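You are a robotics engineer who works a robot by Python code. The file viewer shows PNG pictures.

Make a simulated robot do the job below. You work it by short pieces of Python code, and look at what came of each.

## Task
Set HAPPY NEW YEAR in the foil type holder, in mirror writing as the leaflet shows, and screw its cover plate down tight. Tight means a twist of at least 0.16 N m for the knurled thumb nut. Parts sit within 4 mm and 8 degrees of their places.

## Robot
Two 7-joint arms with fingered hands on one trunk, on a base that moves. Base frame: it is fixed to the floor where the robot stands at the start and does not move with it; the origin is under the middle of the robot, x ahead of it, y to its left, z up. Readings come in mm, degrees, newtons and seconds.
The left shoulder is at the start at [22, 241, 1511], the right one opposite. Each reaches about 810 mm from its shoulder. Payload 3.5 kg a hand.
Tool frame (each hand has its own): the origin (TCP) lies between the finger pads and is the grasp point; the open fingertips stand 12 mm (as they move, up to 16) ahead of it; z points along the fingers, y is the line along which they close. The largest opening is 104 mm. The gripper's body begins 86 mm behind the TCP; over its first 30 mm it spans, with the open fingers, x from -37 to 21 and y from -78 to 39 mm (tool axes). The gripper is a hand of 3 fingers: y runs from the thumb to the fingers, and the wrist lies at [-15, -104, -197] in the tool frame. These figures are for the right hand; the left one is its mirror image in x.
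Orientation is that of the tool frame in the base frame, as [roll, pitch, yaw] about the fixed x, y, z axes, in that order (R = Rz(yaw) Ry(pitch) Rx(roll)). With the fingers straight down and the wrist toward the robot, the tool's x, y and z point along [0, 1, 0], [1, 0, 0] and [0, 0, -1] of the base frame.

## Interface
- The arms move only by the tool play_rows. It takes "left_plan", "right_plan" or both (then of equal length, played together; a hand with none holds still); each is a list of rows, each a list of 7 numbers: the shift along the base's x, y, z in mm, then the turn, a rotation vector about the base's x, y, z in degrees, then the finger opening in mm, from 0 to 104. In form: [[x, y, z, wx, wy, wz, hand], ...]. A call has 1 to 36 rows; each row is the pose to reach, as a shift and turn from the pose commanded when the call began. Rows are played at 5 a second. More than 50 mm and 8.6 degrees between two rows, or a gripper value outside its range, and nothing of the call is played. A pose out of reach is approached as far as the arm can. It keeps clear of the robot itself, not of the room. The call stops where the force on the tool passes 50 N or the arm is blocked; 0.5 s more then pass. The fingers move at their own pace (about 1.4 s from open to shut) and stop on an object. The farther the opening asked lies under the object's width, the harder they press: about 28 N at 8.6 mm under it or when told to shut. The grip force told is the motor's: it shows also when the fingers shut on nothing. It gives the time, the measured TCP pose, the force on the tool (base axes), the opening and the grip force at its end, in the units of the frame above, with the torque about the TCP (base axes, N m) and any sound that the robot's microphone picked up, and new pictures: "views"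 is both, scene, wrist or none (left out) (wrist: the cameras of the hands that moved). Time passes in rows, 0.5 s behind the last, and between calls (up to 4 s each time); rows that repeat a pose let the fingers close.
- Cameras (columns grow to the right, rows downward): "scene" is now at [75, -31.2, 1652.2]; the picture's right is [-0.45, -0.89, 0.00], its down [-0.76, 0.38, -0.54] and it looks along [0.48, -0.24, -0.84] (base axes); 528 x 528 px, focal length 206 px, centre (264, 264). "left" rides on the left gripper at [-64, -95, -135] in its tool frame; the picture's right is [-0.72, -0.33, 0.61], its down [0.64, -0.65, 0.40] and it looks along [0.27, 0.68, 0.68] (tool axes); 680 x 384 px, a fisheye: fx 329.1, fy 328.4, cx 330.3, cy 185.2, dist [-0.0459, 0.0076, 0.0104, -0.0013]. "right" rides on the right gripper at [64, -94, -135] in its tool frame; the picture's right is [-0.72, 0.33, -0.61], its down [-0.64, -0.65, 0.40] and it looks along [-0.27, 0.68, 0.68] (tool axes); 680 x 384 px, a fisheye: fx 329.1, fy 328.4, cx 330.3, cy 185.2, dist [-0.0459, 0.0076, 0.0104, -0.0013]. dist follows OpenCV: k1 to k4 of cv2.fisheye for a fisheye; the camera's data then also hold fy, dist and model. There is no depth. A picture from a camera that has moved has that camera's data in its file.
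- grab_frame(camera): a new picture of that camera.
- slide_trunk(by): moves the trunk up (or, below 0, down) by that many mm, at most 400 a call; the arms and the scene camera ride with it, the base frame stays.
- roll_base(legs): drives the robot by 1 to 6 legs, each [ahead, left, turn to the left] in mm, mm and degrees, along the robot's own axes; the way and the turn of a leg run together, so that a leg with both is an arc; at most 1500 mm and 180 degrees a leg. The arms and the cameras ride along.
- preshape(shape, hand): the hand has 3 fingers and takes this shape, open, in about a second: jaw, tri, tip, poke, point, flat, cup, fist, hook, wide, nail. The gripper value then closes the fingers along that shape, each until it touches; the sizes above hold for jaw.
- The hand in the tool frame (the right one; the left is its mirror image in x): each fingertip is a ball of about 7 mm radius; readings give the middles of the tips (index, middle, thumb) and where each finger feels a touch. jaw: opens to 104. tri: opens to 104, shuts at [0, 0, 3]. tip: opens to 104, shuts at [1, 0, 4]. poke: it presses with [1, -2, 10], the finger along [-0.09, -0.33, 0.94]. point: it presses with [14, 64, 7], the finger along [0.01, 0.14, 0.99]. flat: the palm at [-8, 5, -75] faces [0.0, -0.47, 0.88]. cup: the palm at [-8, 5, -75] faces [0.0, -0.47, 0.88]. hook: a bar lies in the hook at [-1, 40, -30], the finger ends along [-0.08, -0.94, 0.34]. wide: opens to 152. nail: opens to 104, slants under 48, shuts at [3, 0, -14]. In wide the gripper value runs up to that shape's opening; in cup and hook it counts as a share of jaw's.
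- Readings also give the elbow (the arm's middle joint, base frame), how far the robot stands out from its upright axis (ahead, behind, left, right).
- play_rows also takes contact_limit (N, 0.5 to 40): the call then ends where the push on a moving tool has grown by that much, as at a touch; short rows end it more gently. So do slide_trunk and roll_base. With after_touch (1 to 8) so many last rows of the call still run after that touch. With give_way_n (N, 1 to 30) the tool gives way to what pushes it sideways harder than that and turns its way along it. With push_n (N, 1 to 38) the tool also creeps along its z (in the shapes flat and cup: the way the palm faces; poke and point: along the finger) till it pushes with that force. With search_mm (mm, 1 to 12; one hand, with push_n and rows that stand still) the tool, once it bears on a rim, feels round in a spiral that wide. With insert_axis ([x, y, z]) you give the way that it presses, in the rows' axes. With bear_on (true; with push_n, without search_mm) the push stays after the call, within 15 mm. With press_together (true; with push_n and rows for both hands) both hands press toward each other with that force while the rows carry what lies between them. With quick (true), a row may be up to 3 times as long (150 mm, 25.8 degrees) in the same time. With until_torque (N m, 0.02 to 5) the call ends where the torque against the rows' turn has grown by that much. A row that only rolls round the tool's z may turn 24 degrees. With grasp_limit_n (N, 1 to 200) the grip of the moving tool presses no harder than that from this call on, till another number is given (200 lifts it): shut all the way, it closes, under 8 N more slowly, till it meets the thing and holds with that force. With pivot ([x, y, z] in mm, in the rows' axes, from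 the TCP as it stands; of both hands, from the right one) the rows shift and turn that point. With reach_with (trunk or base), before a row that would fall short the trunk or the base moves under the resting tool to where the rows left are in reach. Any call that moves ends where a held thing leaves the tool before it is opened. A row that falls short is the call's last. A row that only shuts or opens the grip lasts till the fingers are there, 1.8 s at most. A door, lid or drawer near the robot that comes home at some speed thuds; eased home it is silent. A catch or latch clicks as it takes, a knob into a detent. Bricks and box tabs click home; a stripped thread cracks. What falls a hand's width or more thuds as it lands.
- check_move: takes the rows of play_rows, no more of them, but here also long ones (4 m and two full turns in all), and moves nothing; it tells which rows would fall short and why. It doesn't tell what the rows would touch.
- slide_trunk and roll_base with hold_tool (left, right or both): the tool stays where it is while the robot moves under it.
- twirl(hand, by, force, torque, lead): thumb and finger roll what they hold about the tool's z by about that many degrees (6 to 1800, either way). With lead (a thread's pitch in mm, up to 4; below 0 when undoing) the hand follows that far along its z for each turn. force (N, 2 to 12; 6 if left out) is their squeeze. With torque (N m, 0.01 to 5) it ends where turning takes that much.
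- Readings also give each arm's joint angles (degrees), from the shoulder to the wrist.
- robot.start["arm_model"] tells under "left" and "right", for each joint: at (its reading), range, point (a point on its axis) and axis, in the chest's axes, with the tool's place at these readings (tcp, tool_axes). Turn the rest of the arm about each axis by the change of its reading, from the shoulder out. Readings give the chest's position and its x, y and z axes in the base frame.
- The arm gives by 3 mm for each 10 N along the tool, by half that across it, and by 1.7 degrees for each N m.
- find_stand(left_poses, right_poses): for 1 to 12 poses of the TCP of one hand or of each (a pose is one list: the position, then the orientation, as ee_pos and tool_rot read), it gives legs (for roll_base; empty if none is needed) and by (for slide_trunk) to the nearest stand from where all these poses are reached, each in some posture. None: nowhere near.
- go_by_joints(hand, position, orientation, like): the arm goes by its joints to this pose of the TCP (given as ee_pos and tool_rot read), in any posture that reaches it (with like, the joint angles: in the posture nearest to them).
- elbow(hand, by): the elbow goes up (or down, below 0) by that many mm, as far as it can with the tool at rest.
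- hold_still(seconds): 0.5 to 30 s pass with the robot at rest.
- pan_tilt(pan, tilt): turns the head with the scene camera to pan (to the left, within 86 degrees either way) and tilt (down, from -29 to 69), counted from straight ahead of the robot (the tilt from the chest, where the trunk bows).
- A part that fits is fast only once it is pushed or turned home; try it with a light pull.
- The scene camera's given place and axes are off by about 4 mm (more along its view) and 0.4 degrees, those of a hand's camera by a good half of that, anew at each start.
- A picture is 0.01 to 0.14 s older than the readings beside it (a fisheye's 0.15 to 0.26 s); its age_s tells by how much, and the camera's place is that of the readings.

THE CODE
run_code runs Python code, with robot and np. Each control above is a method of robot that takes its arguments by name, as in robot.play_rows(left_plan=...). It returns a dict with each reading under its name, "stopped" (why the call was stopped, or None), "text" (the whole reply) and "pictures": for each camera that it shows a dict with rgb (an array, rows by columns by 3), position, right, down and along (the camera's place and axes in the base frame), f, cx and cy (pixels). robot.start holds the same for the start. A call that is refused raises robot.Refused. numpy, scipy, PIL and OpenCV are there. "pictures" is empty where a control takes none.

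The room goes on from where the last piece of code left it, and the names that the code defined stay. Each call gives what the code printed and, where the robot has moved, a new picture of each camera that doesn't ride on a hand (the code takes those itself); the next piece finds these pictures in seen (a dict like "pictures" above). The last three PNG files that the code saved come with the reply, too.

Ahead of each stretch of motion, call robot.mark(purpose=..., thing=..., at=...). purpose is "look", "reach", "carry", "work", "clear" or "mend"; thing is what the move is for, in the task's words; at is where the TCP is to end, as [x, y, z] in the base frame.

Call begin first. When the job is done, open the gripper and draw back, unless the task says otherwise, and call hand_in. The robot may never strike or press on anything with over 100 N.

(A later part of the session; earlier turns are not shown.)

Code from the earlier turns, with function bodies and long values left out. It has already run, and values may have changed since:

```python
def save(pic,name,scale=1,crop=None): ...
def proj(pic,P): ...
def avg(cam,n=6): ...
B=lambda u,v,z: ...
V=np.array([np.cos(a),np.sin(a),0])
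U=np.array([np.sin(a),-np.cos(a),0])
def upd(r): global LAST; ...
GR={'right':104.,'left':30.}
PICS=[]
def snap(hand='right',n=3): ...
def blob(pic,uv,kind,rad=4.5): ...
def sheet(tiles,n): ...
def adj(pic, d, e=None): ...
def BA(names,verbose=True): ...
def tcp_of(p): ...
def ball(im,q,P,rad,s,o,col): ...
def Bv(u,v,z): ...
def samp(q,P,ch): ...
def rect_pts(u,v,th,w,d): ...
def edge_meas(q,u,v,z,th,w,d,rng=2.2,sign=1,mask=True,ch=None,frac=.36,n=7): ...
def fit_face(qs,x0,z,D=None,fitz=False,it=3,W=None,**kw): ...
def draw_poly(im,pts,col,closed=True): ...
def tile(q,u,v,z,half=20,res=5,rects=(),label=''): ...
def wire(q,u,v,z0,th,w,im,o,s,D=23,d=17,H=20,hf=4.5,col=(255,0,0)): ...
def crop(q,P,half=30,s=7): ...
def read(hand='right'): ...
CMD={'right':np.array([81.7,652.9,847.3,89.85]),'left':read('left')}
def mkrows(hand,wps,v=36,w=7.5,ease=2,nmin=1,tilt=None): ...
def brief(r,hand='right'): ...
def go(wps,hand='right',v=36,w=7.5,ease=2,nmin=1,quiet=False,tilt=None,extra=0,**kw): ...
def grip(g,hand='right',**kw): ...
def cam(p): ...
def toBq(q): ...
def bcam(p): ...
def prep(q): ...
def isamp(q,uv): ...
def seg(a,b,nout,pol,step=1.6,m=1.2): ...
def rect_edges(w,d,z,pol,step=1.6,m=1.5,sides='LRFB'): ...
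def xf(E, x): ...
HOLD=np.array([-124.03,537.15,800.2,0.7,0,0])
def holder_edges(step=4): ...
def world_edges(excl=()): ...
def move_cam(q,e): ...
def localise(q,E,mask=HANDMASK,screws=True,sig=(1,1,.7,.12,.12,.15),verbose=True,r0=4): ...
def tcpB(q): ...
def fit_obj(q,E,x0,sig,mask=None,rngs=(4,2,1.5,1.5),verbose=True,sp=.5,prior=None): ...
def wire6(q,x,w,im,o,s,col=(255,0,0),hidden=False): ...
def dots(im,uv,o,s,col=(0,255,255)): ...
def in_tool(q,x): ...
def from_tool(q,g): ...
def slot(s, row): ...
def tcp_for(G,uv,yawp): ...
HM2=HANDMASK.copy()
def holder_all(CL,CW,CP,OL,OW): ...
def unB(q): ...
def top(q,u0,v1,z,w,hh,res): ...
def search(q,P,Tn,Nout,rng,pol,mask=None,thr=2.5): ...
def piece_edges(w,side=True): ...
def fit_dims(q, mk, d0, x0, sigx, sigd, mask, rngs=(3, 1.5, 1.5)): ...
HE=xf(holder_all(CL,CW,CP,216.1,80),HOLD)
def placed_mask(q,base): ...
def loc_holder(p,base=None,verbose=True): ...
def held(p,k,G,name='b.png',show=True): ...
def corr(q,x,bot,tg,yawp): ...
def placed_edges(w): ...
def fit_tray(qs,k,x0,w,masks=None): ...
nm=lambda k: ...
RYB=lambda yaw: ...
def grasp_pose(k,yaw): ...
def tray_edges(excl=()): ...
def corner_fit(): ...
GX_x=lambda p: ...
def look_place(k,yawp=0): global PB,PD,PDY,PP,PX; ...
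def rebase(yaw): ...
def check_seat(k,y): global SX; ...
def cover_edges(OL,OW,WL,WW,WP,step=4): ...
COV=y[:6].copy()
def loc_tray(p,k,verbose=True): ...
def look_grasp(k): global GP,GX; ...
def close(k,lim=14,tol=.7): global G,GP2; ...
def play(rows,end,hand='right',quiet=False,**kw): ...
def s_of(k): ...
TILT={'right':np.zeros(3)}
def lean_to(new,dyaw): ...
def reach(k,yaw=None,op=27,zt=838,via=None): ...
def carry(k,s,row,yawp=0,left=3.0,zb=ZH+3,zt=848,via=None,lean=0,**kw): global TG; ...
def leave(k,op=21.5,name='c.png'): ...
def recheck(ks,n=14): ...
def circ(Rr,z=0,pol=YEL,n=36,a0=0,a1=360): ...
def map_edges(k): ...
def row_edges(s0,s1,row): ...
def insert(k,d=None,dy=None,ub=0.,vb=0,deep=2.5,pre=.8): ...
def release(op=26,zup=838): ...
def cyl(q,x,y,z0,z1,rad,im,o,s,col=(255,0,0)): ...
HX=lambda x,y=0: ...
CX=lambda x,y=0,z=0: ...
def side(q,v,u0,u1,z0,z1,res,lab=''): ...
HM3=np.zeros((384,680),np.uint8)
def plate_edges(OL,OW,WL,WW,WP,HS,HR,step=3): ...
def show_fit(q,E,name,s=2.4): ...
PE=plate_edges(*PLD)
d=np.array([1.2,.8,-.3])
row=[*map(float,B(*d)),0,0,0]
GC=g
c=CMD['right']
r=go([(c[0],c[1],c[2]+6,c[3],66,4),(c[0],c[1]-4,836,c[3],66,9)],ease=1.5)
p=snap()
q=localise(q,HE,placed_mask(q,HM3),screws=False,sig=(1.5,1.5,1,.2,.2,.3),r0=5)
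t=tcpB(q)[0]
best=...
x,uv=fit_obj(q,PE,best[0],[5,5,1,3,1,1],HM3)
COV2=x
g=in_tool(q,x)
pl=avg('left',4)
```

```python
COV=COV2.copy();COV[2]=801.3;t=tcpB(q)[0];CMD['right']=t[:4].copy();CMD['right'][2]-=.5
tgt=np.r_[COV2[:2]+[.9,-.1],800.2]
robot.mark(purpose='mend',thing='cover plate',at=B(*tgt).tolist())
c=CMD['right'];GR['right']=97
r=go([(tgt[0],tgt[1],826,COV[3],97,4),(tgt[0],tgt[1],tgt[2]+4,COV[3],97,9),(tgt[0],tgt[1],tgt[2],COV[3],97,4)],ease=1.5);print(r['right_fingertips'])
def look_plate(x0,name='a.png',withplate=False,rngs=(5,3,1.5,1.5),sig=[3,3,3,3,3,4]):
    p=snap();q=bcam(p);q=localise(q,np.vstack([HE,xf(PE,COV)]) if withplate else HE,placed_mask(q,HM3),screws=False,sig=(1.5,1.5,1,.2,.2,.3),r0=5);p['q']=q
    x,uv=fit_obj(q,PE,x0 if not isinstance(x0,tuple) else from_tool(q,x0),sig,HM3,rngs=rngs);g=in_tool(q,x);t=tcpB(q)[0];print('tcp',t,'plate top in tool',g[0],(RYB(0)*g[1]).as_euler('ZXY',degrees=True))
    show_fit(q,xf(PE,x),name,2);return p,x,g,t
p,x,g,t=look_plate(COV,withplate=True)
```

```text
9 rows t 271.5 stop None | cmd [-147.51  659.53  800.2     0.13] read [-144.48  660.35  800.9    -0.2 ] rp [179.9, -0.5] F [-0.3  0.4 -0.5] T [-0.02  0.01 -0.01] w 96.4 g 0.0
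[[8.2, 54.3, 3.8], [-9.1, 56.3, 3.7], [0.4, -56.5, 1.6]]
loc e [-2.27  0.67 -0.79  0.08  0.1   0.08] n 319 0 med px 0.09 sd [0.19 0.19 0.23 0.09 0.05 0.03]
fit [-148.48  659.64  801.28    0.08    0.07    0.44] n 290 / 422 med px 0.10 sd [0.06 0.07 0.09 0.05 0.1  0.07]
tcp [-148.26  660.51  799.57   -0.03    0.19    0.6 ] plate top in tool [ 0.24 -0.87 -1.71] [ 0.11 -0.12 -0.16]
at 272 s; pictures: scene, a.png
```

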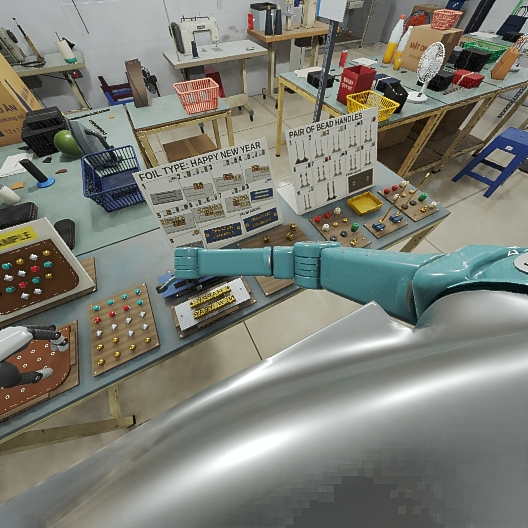

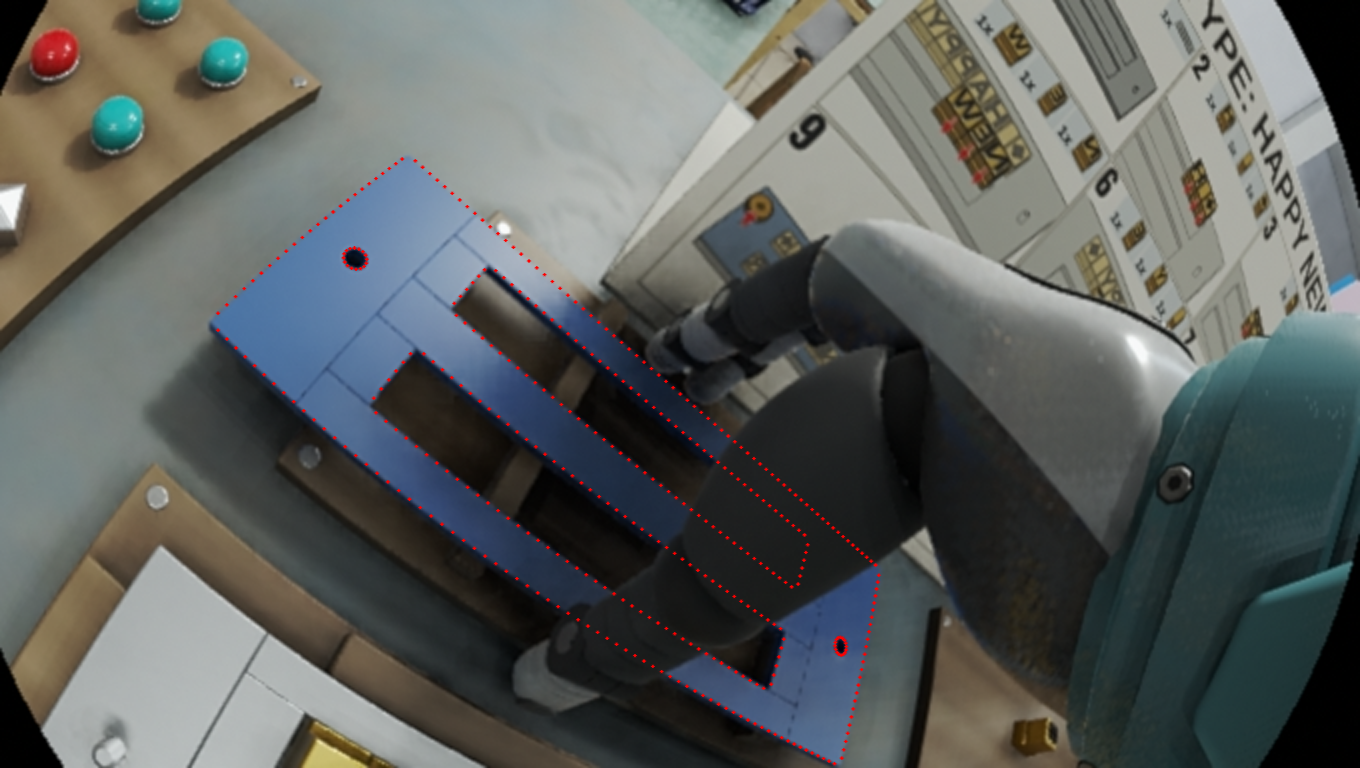

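```python
CMD['right']=t[:4].copy();c=CMD['right'];d=np.array([.5,-.5,0]);row=[*map(float,B(*d)),0,0,0]
r=play([row+[88.],row+[64.],row+[64.],row+[64.]],[*(c[:3]+d),c[3],64],grasp_limit_n=16);print(r['right_fingertips'])
p,x,g,t=look_plate(COV,withplate=True);GC=g;CMD['right']=t[:4].copy();c=CMD['right']
if r.get('right_touch') and all(a is not None for a in r['right_touch']):
    robot.mark(purpose='carry',thing='cover plate',at=B(HOLD[0],HOLD[1],806).tolist())
    r=go([(c[0],c[1],c[2]+7,c[3],64,2.5)],ease=1,extra=2);print(r['right_fingertips'],r.get('right_mean force'))
    p,x,g,t=look_plate(GC,rngs=(8,5,3,1.5,1.5))
    pl=avg('left',4);pl['hand']='left';save(pl,'l.png',4,(330,0,600,160))
```

```text
4 rows t 273.1 stop None | cmd [-147.76  660.01  799.57   -0.03] read [-144.44  658.73  801.5    -0.2 ] rp [179.8, -0.6] F [-0.9  0.6  0.6] T [ 0.07 -0.    0.  ] w 87.6 g 16.3 right_touch: [[7.5, 40.5, -0.3], [-9.6, 40.7, 3.4], [0.3, -38.7, 2.7]]
[[8.7, 48.1, 5.6], [-8.5, 46.0, 3.8], [0.1, -43.6, 3.9]]
loc e [-3.67 -0.97 -1.54  0.36  0.08 -0.04] n 320 0 med px 0.17 sd [0.23 0.21 0.29 0.11 0.06 0.04]
fit [-148.4   659.84  801.07    0.12    0.21    0.43] n 292 / 422 med px 0.11 sd [0.07 0.07 0.09 0.05 0.1  0.08]
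tcp [-147.25  659.01  799.91   -0.34    0.75    0.64] plate top in tool [ 1.16  0.84 -1.13] [ 0.45 -0.54 -0.21]
6 rows t 274.4 stop None | cmd [-147.25  659.01  806.91   -0.34] read [-144.4   660.16  806.7    -0.2 ] rp [179.9, -0.5] F [-0.2 -0.3 -0.7] T [-0.01 -0.02 -0.02] w 87.3 g 15.7 right_touch: [[8.1, 41.2, 2.2], [-9.6, 40.6, 4.2], [0.2, -38.5, 2.0]]
[[8.8, 46.2, 6.0], [-8.5, 46.0, 3.8], [0.1, -43.6, 3.9]] [-0.07, 0.25, -1.4]
loc e [-0.01  1.13  0.04  0.04 -0.01  0.17] n 20 0 med px 0.05 sd [1.5  0.52 1.   0.2  0.2  0.15]
fit [-146.63  660.01  806.02    0.29   -1.52   -6.44] n 290 / 422 med px 0.10 sd [0.07 0.06 0.09 0.05 0.1  0.09]
tcp [-145.23  659.32  805.51    0.06    0.09    0.53] plate top in tool [ 1.4   0.69 -0.5 ] [ 0.21 -1.61 -6.97]
at 274 s; pictures: scene, a.png, l.png
```

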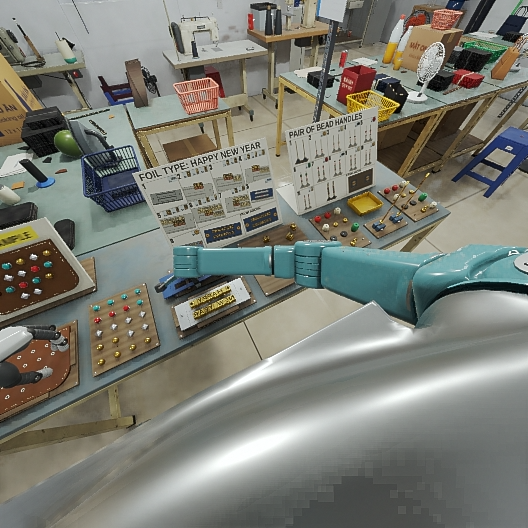

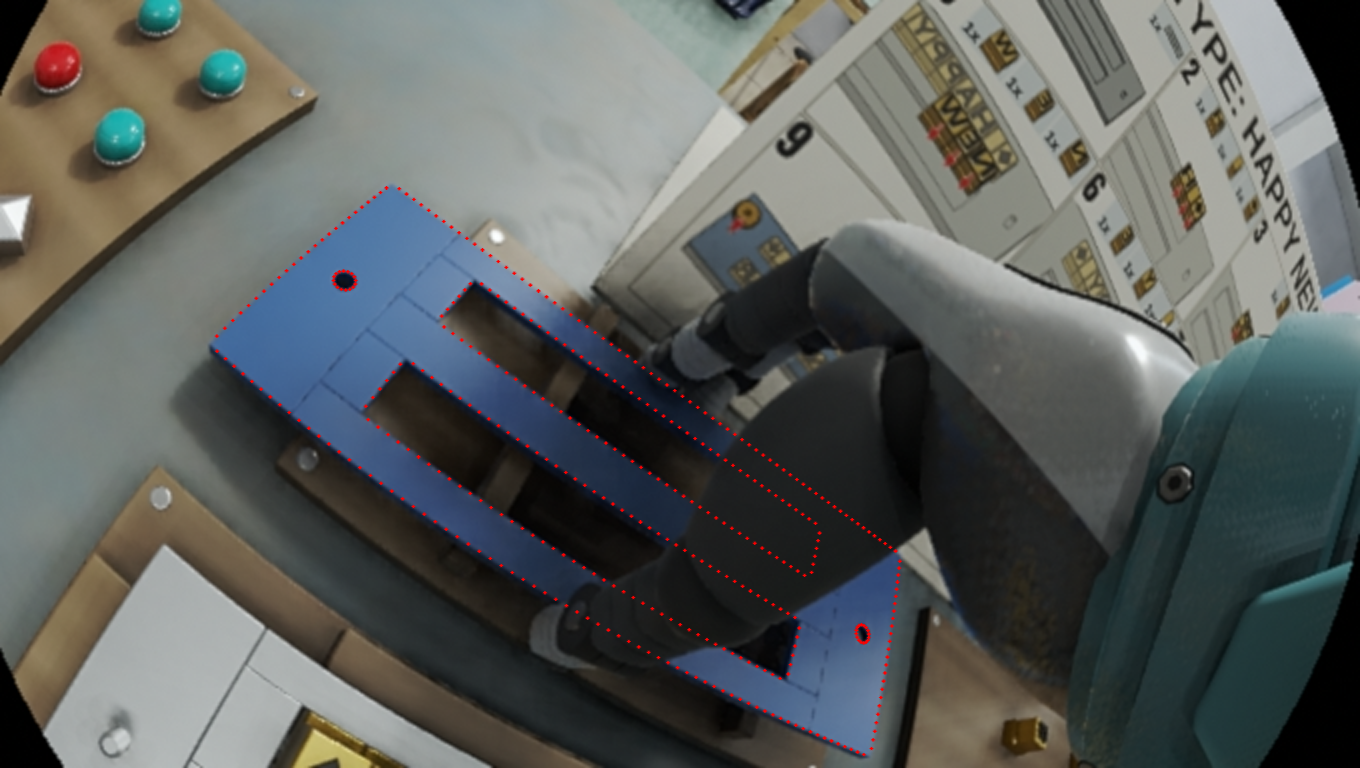

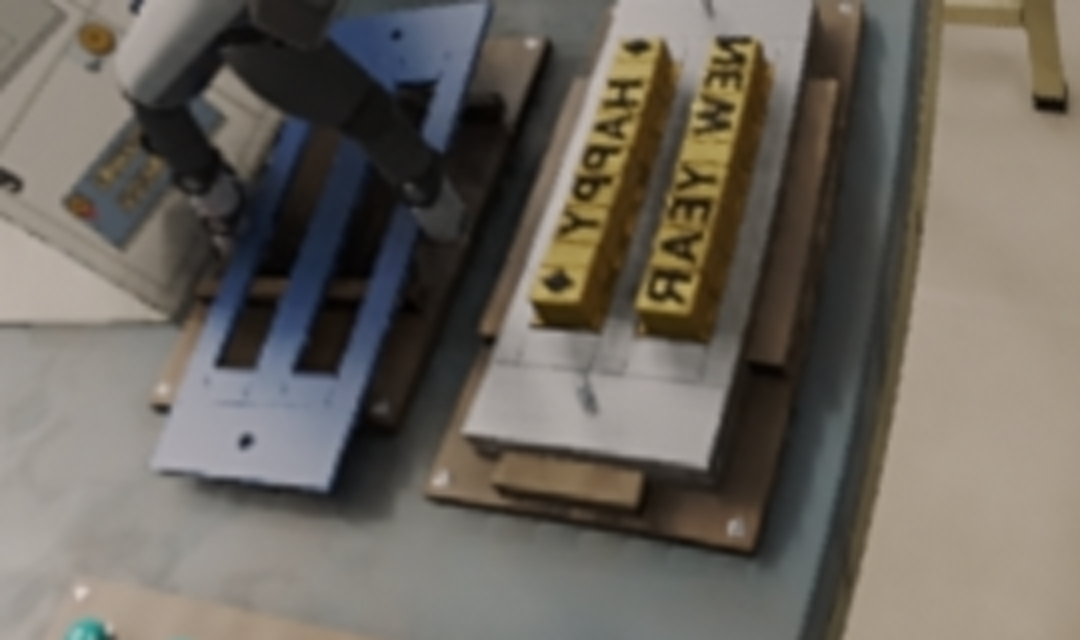

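```python
g1=g
r=upd(robot.hold_still(seconds=2));brief(r);print(r['right_fingertips'],r.get('right_mean force'))
p,x,g,t=look_plate(g1,rngs=(8,5,3,1.5,1.5))
```

```text
t 276.4 stop None | cmd [-147.25  659.01  806.91   -0.34] read [-144.53  660.22  806.8    -0.2 ] rp [179.9, -0.5] F [ 0.4  0.1 -1.4] T [-0.01 -0.05  0.01] w 87.3 g 16.0 right_touch: [[7.8, 41.0, 1.5], [-8.9, 41.1, 4.4], [-0.3, -39.0, 2.8]]
[[8.8, 46.2, 6.0], [-8.5, 46.0, 3.8], [0.1, -43.6, 3.9]] [0.08, -0.2, -1.11]
loc e [-0.01  1.17  0.04  0.04 -0.01  0.18] n 20 0 med px 0.05 sd [1.5  0.52 1.   0.2  0.2  0.15]
fit [-146.78  660.    806.06    0.16   -1.45   -6.79] n 288 / 422 med px 0.09 sd [0.07 0.06 0.09 0.05 0.1  0.09]
tcp [-145.41  659.36  805.5     0.09    0.1     0.55] plate top in tool [ 1.37  0.64 -0.54] [ 0.05 -1.55 -7.34]
at 276 s; pictures: scene, a.png
```

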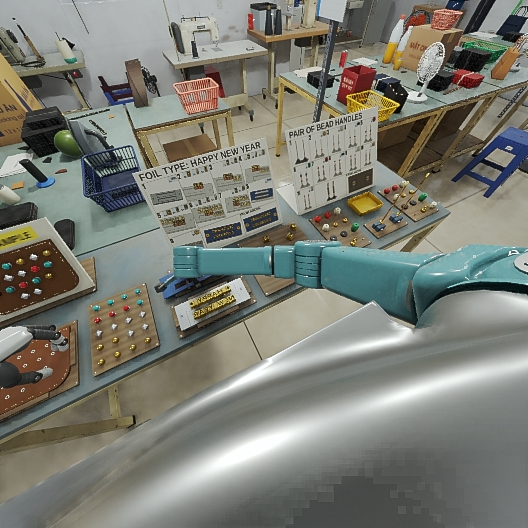

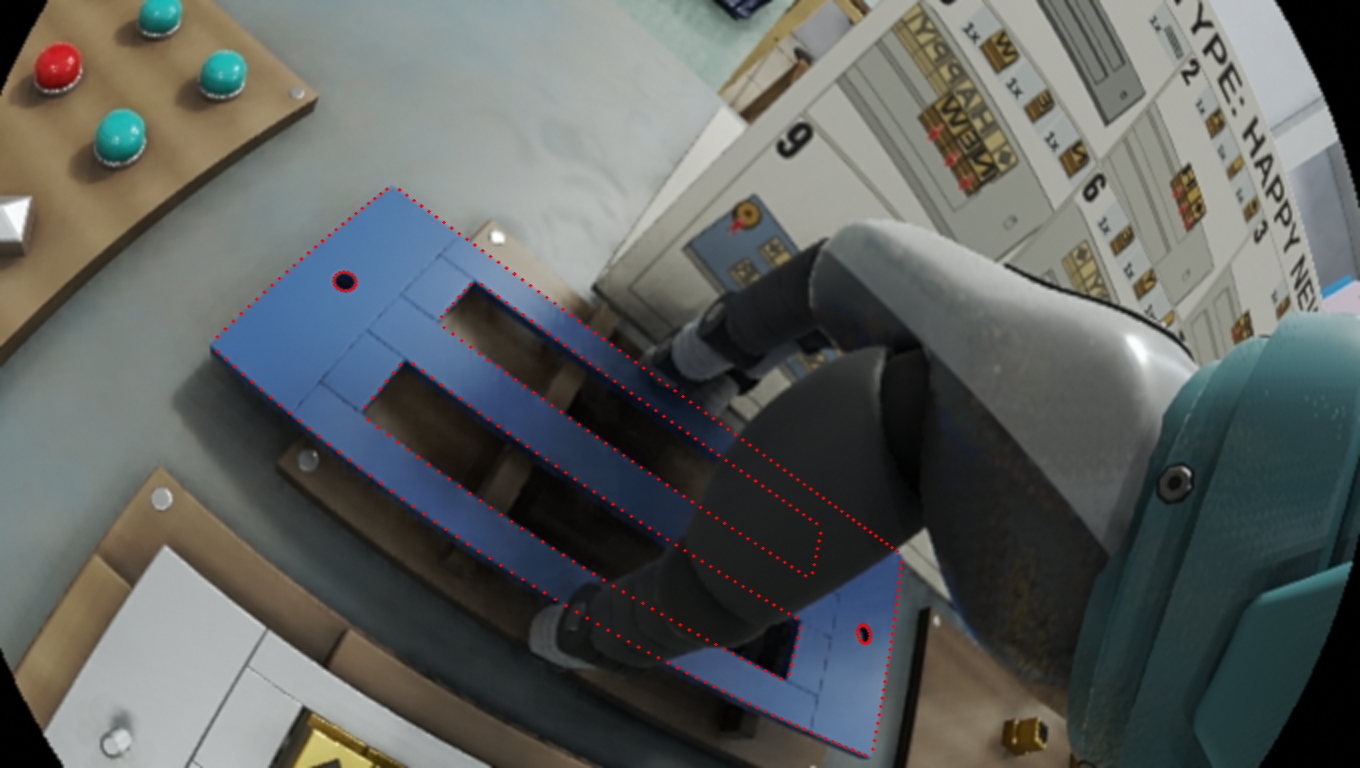

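```python
g1=g;c=CMD['right']
tl=V*7.0+U*1.4
r=go([(c[0],c[1],c[2]+10,c[3],64,3)],ease=1,extra=1,tilt=tl);TILT['right']=tl.copy();print(r['right_fingertips'],r.get('right_mean force'))
p,x,g,t=look_plate(g1,rngs=(8,5,3,1.5,1.5))
```

```text
6 rows t 277.9 stop None | cmd [-147.25  659.01  816.91   -0.34] read [-145.07  659.44  817.6    -0.21] rp [178.4, -7.7] F [-0.7  0.8 -0.6] T [ 0.   -0.01  0.  ] w 87.3 g 16.1 right_touch: [[7.3, 41.4, 2.6], [-9.0, 41.1, 3.3], [0.0, -39.2, 3.6]]
[[8.8, 46.2, 6.0], [-8.5, 46.0, 3.8], [0.1, -43.6, 3.9]] None
loc e [-1.27  1.26  0.16  0.02  0.03  0.22] n 32 0 med px 0.11 sd [0.64 0.55 1.01 0.19 0.2  0.15]
fit [-148.68  660.54  817.91    0.27   -0.09   -2.  ] n 286 / 422 med px 0.11 sd [0.09 0.06 0.08 0.05 0.1  0.09]
tcp [-147.2   659.75  817.39    0.01    1.63    7.6 ] plate top in tool [ 1.53  0.81 -0.3 ] [ 0.02 -1.76 -9.61]
at 278 s; pictures: scene, a.png
```

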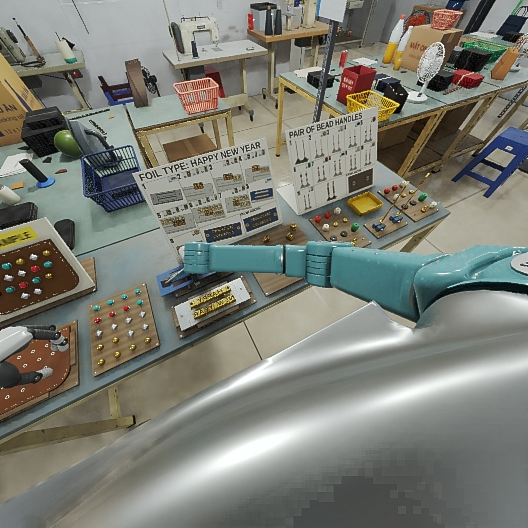

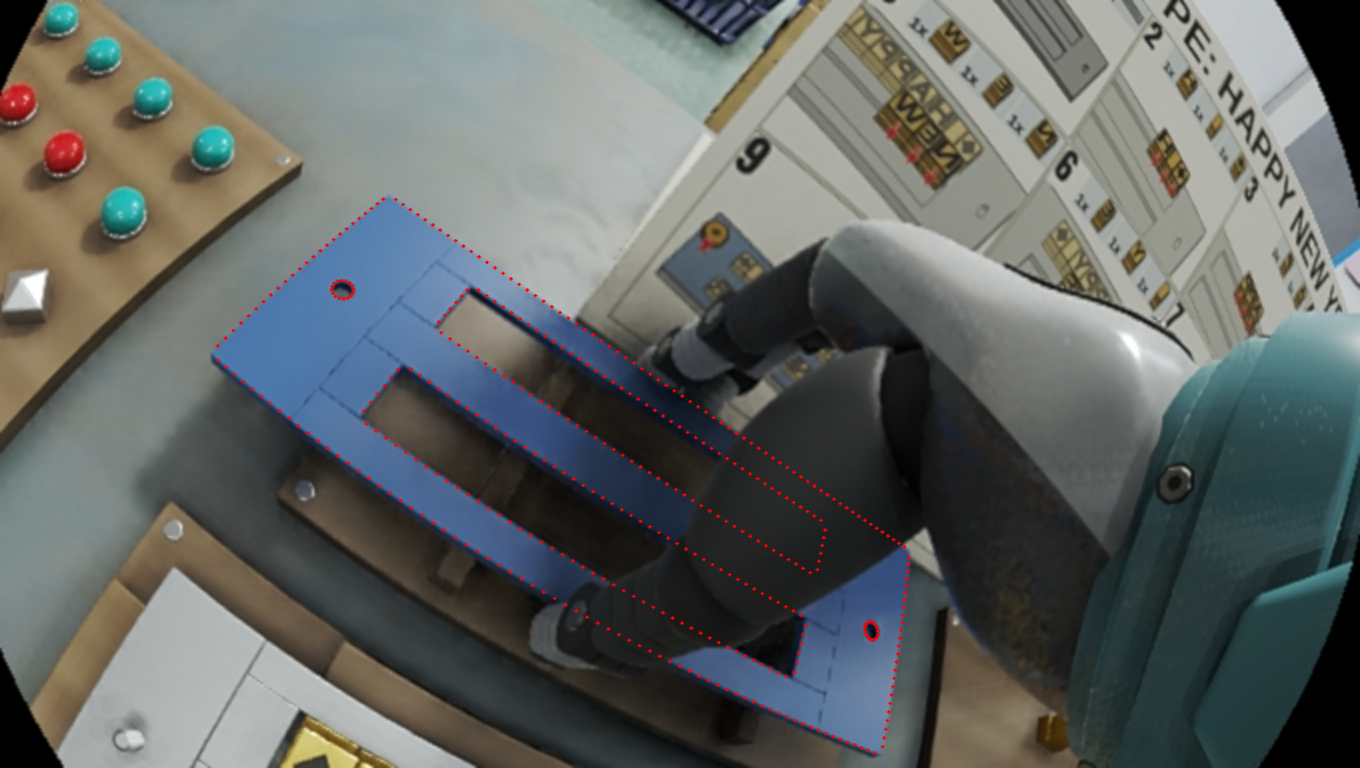

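```python
g1=g
r=upd(robot.hold_still(seconds=1.5));brief(r);print(r['right_fingertips'],r.get('right_mean force'))
p,x,g,t=look_plate(g1,rngs=(5,3,1.5,1.5))
```

```text
t 279.4 stop None | cmd [-147.25  659.01  816.91   -0.34] read [-144.84  659.43  817.5    -0.21] rp [178.4, -7.7] F [-0.   0.3 -1.5] T [-0.    0.03 -0.01] w 87.3 g 16.2 right_touch: [[7.6, 40.7, 3.1], [-9.7, 41.1, 4.5], [0.0, -39.1, 3.3]]
[[8.8, 46.2, 6.0], [-8.5, 46.0, 3.8], [0.1, -43.6, 3.9]] [0.02, 0.01, -1.31]
loc e [-1.82  1.45  0.19  0.03  0.04  0.2 ] n 31 0 med px 0.11 sd [0.66 0.56 1.02 0.2  0.2  0.16]
fit [-148.95  660.74  817.86    0.22   -0.07   -2.14] n 285 / 422 med px 0.12 sd [0.09 0.06 0.08 0.05 0.1  0.09]
tcp [-147.45  659.93  817.35   -0.02    1.66    7.59] plate top in tool [ 1.55  0.82 -0.28] [ 0.01 -1.76 -9.74]
at 279 s; pictures: scene, a.png
```

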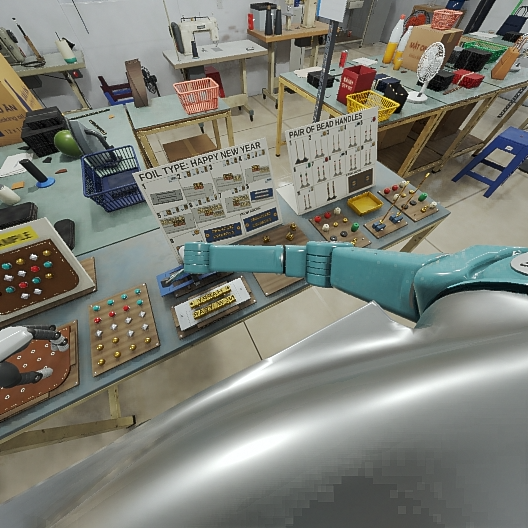

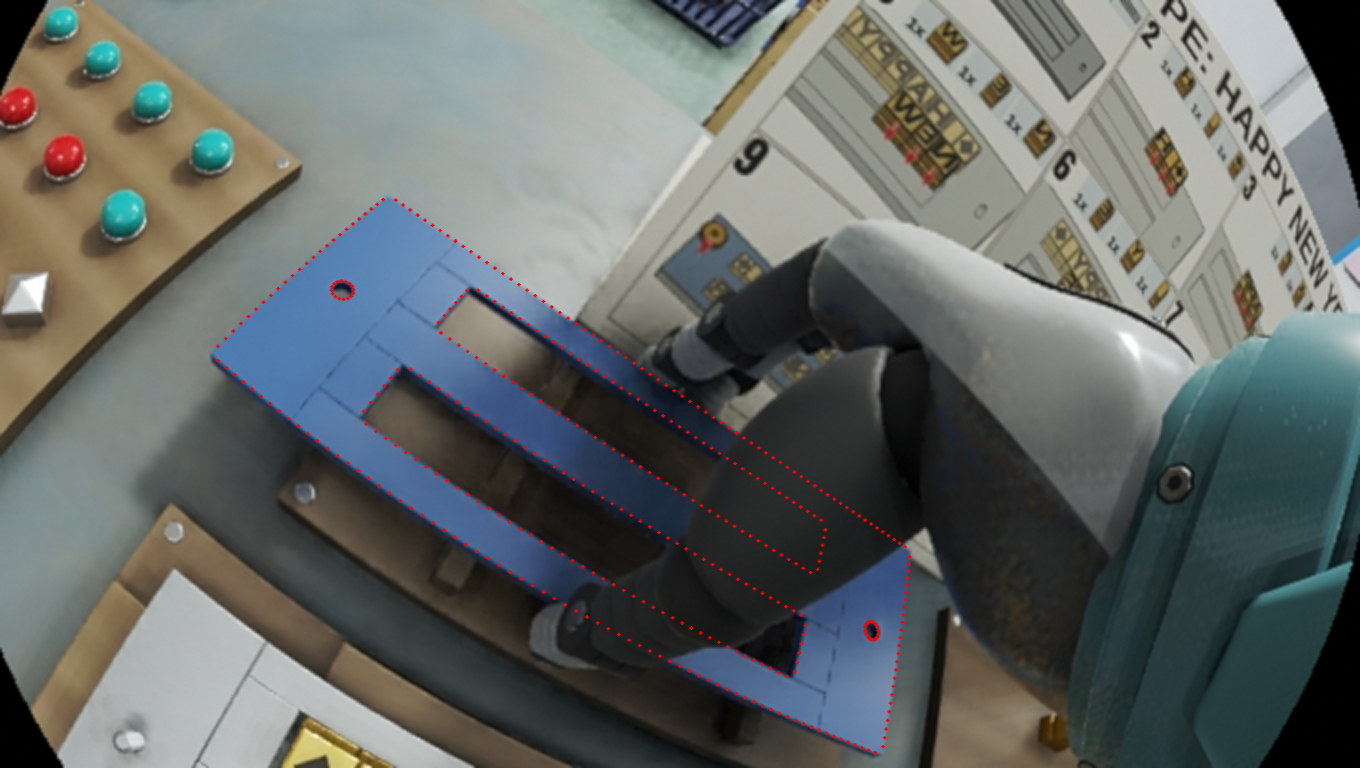

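```python
import inspect
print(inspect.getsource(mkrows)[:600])
p,x,g,t=look_plate(g)
print(x)
save(p['rgb'],'b.png',2)
ps=robot.grab_frame(camera='scene'); 
print(ps.keys())
```

```text
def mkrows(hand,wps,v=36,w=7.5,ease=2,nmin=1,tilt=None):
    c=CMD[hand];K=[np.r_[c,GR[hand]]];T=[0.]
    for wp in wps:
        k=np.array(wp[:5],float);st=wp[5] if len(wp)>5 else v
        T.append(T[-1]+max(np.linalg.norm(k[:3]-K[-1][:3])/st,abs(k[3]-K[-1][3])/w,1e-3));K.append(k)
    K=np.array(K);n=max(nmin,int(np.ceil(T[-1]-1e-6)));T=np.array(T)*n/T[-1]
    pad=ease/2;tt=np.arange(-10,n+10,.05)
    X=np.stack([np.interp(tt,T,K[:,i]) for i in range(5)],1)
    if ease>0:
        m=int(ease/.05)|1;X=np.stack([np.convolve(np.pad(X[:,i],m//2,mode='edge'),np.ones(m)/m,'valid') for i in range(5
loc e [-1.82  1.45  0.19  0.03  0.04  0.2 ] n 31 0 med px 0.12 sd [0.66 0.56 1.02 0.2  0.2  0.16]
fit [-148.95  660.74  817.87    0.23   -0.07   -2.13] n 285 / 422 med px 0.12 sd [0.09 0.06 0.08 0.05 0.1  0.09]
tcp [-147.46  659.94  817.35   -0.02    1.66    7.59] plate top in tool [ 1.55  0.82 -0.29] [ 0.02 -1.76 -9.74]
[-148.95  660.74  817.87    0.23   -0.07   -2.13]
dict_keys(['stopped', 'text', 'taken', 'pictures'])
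at 279 s; pictures: a.png, b.png
```

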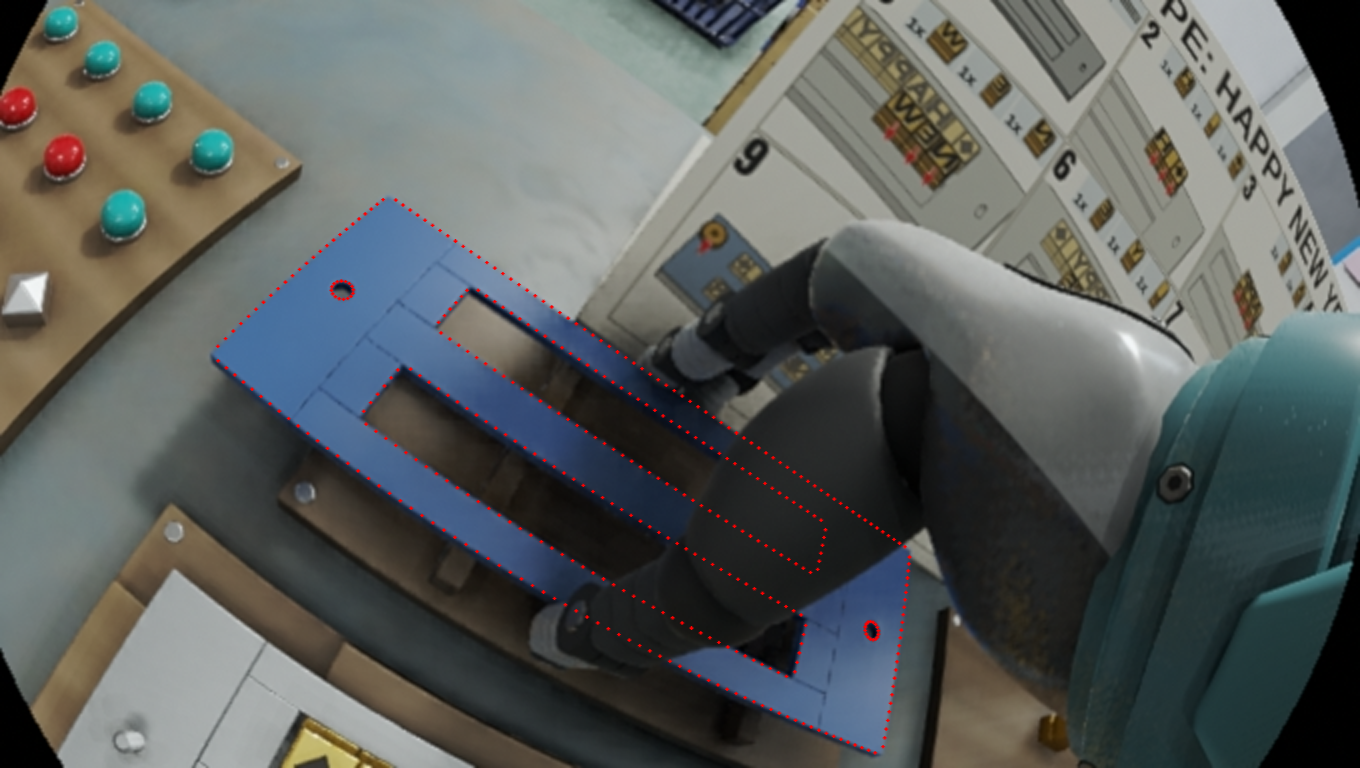

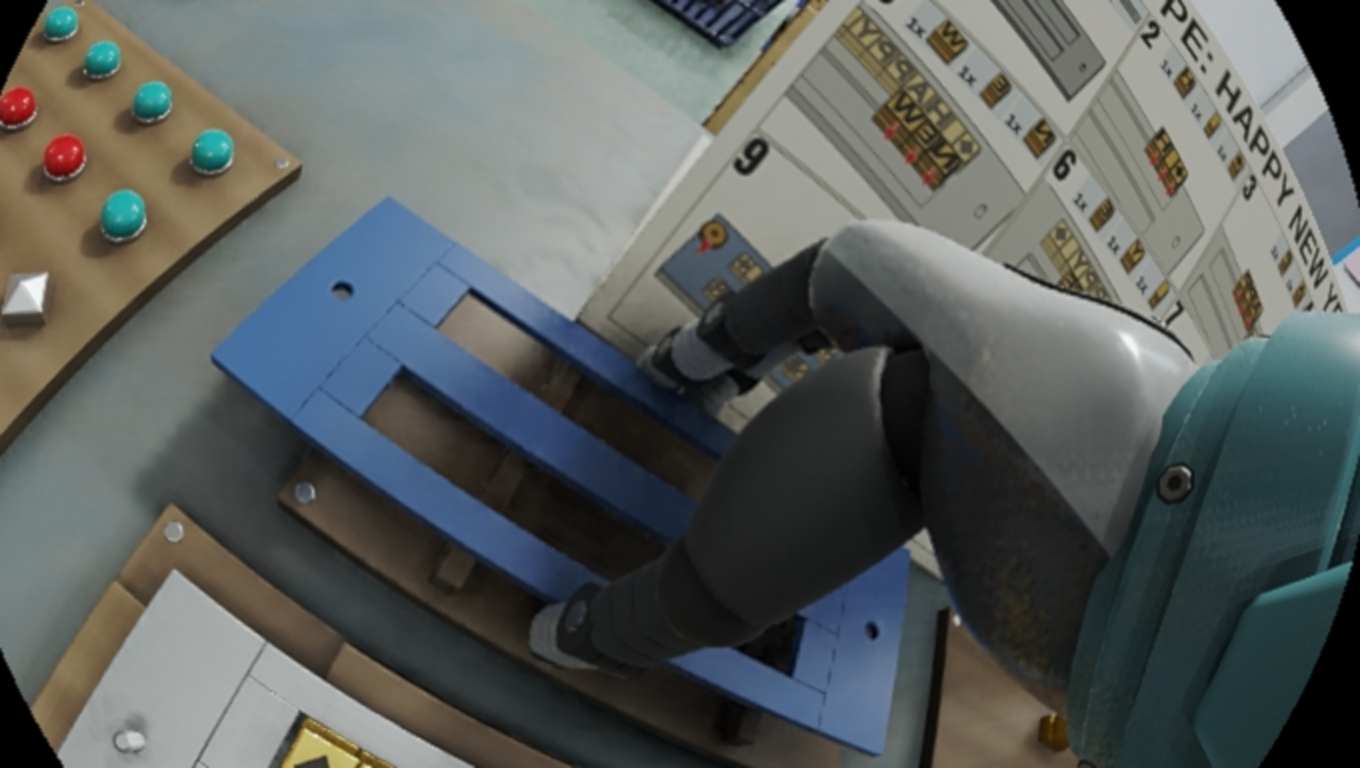

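```python
CMD['right']=t[:4].copy()
off=x[:3]-t[:3]
tg=np.r_[HOLD[:2]-off[:2],823.5]
robot.mark(purpose='carry',thing='cover plate',at=[float(a) for a in B(tg[0],tg[1],812)])
tl=V*2.25
r=go([(t[0]+1,t[1]-6,836,0.1,64,7),(tg[0]-2,tg[1]+10,838,0.4,64,13),(tg[0],tg[1],tg[2],0.45,64,7)],tilt=tl,ease=3,extra=1)
TILT['right']=TILT['right']+tl
p=snap();save(p['rgb'],'b.png',2)
pl=avg('left',4); save(pl,'l.png',4,(330,0,600,160))
```

```text
18 rows t 283.0 stop None | cmd [-122.53  536.34  823.5     0.45] read [-118.35  535.72  822.6     0.14] rp [178.4, -9.5] F [-0.5 -0.8 -0.7] T [-0.01 -0.01  0.02] w 87.3 g 15.7 right_touch: [[7.6, 41.1, 4.4], [-9.1, 41.3, 4.6], [-0.1, -39.5, 3.2]]
at 283 s; pictures: scene, b.png, l.png
```

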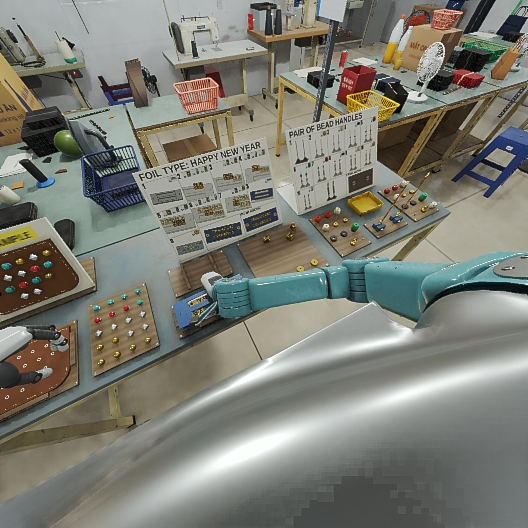

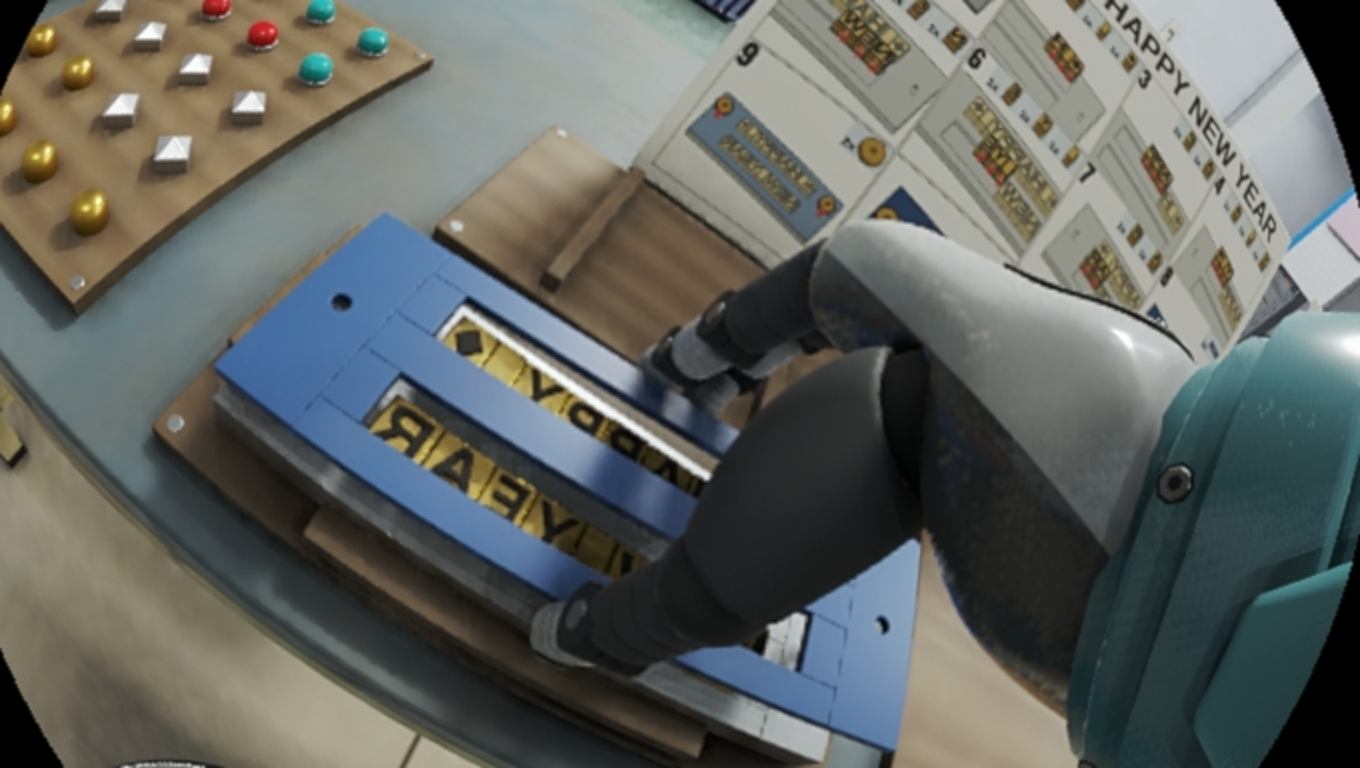

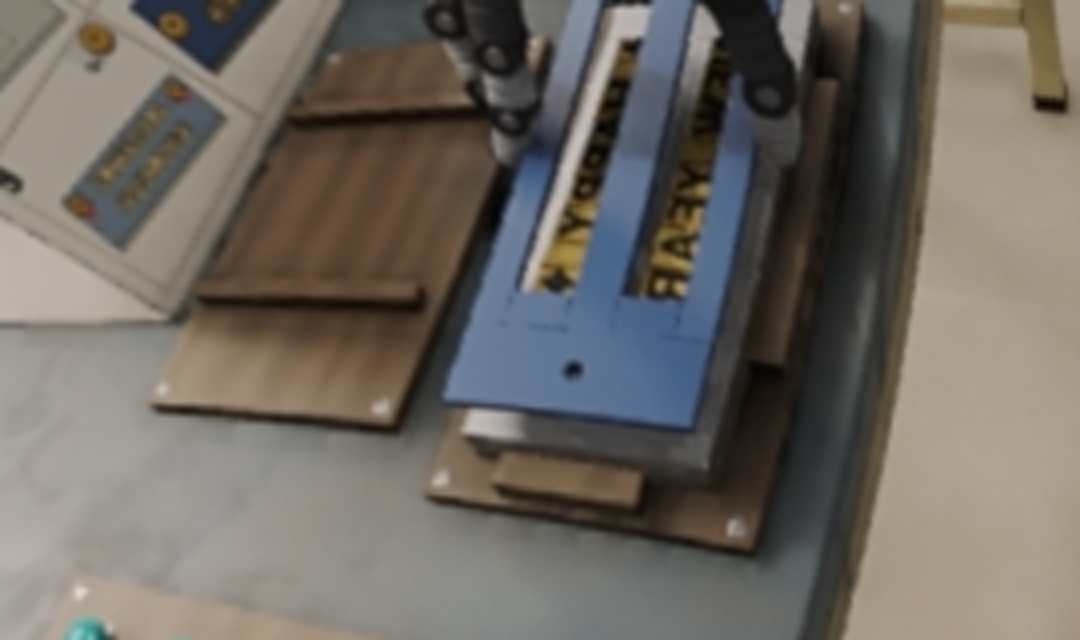

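```python
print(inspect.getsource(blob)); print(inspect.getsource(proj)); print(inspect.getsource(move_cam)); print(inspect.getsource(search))
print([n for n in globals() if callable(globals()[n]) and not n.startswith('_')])
q=bcam(p)
print(len(PICS), sum('q' in a for a in PICS))
```

```text
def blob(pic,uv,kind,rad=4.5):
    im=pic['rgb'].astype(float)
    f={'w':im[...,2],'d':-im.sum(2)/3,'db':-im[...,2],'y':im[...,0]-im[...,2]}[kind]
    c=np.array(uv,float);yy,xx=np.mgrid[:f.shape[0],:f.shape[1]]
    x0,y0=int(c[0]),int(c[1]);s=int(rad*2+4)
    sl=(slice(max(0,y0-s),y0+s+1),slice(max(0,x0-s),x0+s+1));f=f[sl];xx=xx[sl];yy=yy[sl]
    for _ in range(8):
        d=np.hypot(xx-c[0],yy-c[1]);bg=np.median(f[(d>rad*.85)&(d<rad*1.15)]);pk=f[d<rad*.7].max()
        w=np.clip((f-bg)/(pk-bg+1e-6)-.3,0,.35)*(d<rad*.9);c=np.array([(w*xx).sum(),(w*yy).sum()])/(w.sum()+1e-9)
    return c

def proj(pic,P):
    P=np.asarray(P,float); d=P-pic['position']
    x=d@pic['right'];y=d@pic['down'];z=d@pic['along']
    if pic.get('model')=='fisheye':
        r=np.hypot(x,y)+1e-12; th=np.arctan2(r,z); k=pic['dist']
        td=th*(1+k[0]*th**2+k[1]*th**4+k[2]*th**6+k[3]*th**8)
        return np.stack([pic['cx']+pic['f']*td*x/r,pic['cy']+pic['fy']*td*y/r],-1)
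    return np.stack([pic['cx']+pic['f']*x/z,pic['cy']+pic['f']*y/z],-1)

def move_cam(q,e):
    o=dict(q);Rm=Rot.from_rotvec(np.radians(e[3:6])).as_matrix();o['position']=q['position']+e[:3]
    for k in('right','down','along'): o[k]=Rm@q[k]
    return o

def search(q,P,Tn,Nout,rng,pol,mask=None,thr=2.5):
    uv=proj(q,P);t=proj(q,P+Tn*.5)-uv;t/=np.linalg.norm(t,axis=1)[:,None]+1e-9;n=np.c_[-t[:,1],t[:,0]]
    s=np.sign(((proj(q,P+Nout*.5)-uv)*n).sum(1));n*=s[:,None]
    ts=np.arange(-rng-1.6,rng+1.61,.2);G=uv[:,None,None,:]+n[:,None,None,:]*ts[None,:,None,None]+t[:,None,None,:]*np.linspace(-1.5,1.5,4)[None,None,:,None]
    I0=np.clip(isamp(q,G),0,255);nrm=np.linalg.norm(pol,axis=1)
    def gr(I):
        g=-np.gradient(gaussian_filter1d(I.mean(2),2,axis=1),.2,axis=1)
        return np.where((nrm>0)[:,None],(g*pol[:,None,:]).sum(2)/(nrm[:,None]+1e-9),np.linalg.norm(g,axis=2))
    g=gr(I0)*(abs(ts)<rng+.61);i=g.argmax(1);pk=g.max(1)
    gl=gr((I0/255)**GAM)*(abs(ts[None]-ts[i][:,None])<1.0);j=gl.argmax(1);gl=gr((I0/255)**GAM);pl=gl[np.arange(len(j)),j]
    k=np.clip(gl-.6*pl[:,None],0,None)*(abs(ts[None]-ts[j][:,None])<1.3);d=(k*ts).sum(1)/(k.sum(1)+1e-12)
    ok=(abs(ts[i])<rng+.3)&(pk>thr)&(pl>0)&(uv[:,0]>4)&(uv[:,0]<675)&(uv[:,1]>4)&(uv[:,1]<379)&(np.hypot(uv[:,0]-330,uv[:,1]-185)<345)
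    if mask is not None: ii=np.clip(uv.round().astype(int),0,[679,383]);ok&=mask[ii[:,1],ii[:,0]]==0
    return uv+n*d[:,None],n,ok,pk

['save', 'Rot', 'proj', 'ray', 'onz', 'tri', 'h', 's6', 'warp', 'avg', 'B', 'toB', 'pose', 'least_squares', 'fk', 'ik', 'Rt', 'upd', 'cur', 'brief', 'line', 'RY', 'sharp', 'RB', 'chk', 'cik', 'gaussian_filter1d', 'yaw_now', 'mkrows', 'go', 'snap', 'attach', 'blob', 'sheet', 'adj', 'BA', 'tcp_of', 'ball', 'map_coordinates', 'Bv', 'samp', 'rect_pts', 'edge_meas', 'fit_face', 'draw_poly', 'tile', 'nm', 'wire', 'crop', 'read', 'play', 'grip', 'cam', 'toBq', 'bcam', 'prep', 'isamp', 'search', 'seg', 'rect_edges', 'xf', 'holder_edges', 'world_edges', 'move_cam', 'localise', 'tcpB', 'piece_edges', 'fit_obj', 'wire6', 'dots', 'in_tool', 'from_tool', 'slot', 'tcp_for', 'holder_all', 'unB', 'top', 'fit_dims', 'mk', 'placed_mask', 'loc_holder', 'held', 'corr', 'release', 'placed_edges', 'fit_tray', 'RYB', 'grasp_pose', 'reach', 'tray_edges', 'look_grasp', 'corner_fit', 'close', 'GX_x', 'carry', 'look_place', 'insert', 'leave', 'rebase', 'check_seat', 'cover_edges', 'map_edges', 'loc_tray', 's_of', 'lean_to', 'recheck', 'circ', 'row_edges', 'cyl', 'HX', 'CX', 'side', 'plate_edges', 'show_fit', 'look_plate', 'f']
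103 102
at 283 s; pictures: none, as the robot has not moved
```

```python
from scipy.optimize import least_squares
def unproj(q,uv):
    xd=(uv[0]-q['cx'])/q['f'];yd=(uv[1]-q['cy'])/q['fy'];td=np.hypot(xd,yd);k=q['dist'];th=td
    for _ in range(20): th=td/(1+k[0]*th**2+k[1]*th**4+k[2]*th**6+k[3]*th**8)
    return (q['right']*xd/td+q['down']*yd/td)*np.sin(th)+q['along']*np.cos(th)
def hit(q,uv,z):
    d=unproj(q,uv);return q['position']+d*(z-q['position'][2])/d[2]
q=bcam(p)
cand={'hFL':((175,424),785.25),'cFL':((456,226),787.5),'cBL':((561,132),787.5),'pFR':((77,283),787),'pBR':((420,55),787)}
G0={k:hit(q,np.array(uv)/2-.25,z) for k,(uv,z) in cand.items()}
G0['hBL']=hit(PICS[-2]['q'],np.array([175,531])/2,785.25)
NEW={}
for k,P in G0.items():
    P=P.copy()
    for rng in (8,3,1.5):
        obs=[]
        for a in PICS[:-1]:
            if 'q' not in a or a['hand']!='right': continue
            qq=a['q'];c=proj(qq,P);dist=np.linalg.norm(P-qq['position']);rad=np.clip(1500/dist,3.5,9)
            if not(10<c[0]<670 and 10<c[1]<374) or HM3[int(c[1]),int(c[0])] or HM2[int(c[1]),int(c[0])] or dist>330: continue
            b=blob(qq,c,'w',rad)
            if np.linalg.norm(b-c)<rng and qq['rgb'][int(round(b[1])),int(round(b[0])),2]>110: obs.append((qq,b))
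        if len(obs)<3: break
        s=least_squares(lambda y:np.r_[np.concatenate([proj(a,y)-b for a,b in obs])/.4,(y[2]-G0[k][2])/2],P,loss='soft_l1');P=s.x
    NEW[k]=P
    print(k,G0[k],P,len(obs),np.median(abs(s.fun))*.4,np.sqrt(np.diag(np.linalg.inv(s.jac.T@s.jac))))
```

```text
hFL [-239.46  484.66  785.25] [-240.71  486.61  786.28] 45 0.11318665415225837 [0.06 0.06 0.16]
cFL [-217.68  615.16  787.5 ] [-219.45  616.91  788.74] 32 0.2463589756092972 [0.07 0.24 0.26]
cBL [-219.61  714.15  787.5 ] [-218.38  711.23  792.25] 28 0.3635551013962015 [0.14 0.64 0.45]
pFR [-303.7   494.33  787.  ] [-305.01  495.85  788.14] 37 0.15511182228081566 [0.13 0.09 0.2 ]
pBR [-307.01  704.25  787.  ] [-307.81  706.08  788.3 ] 18 0.18146878150670886 [0.24 0.46 0.4 ]
hBL [-242.21  585.49  785.25] [-241.99  585.07  786.69] 37 0.16990904087631975 [0.06 0.1  0.16]
at 283 s; pictures: none, as the robot has not moved
```

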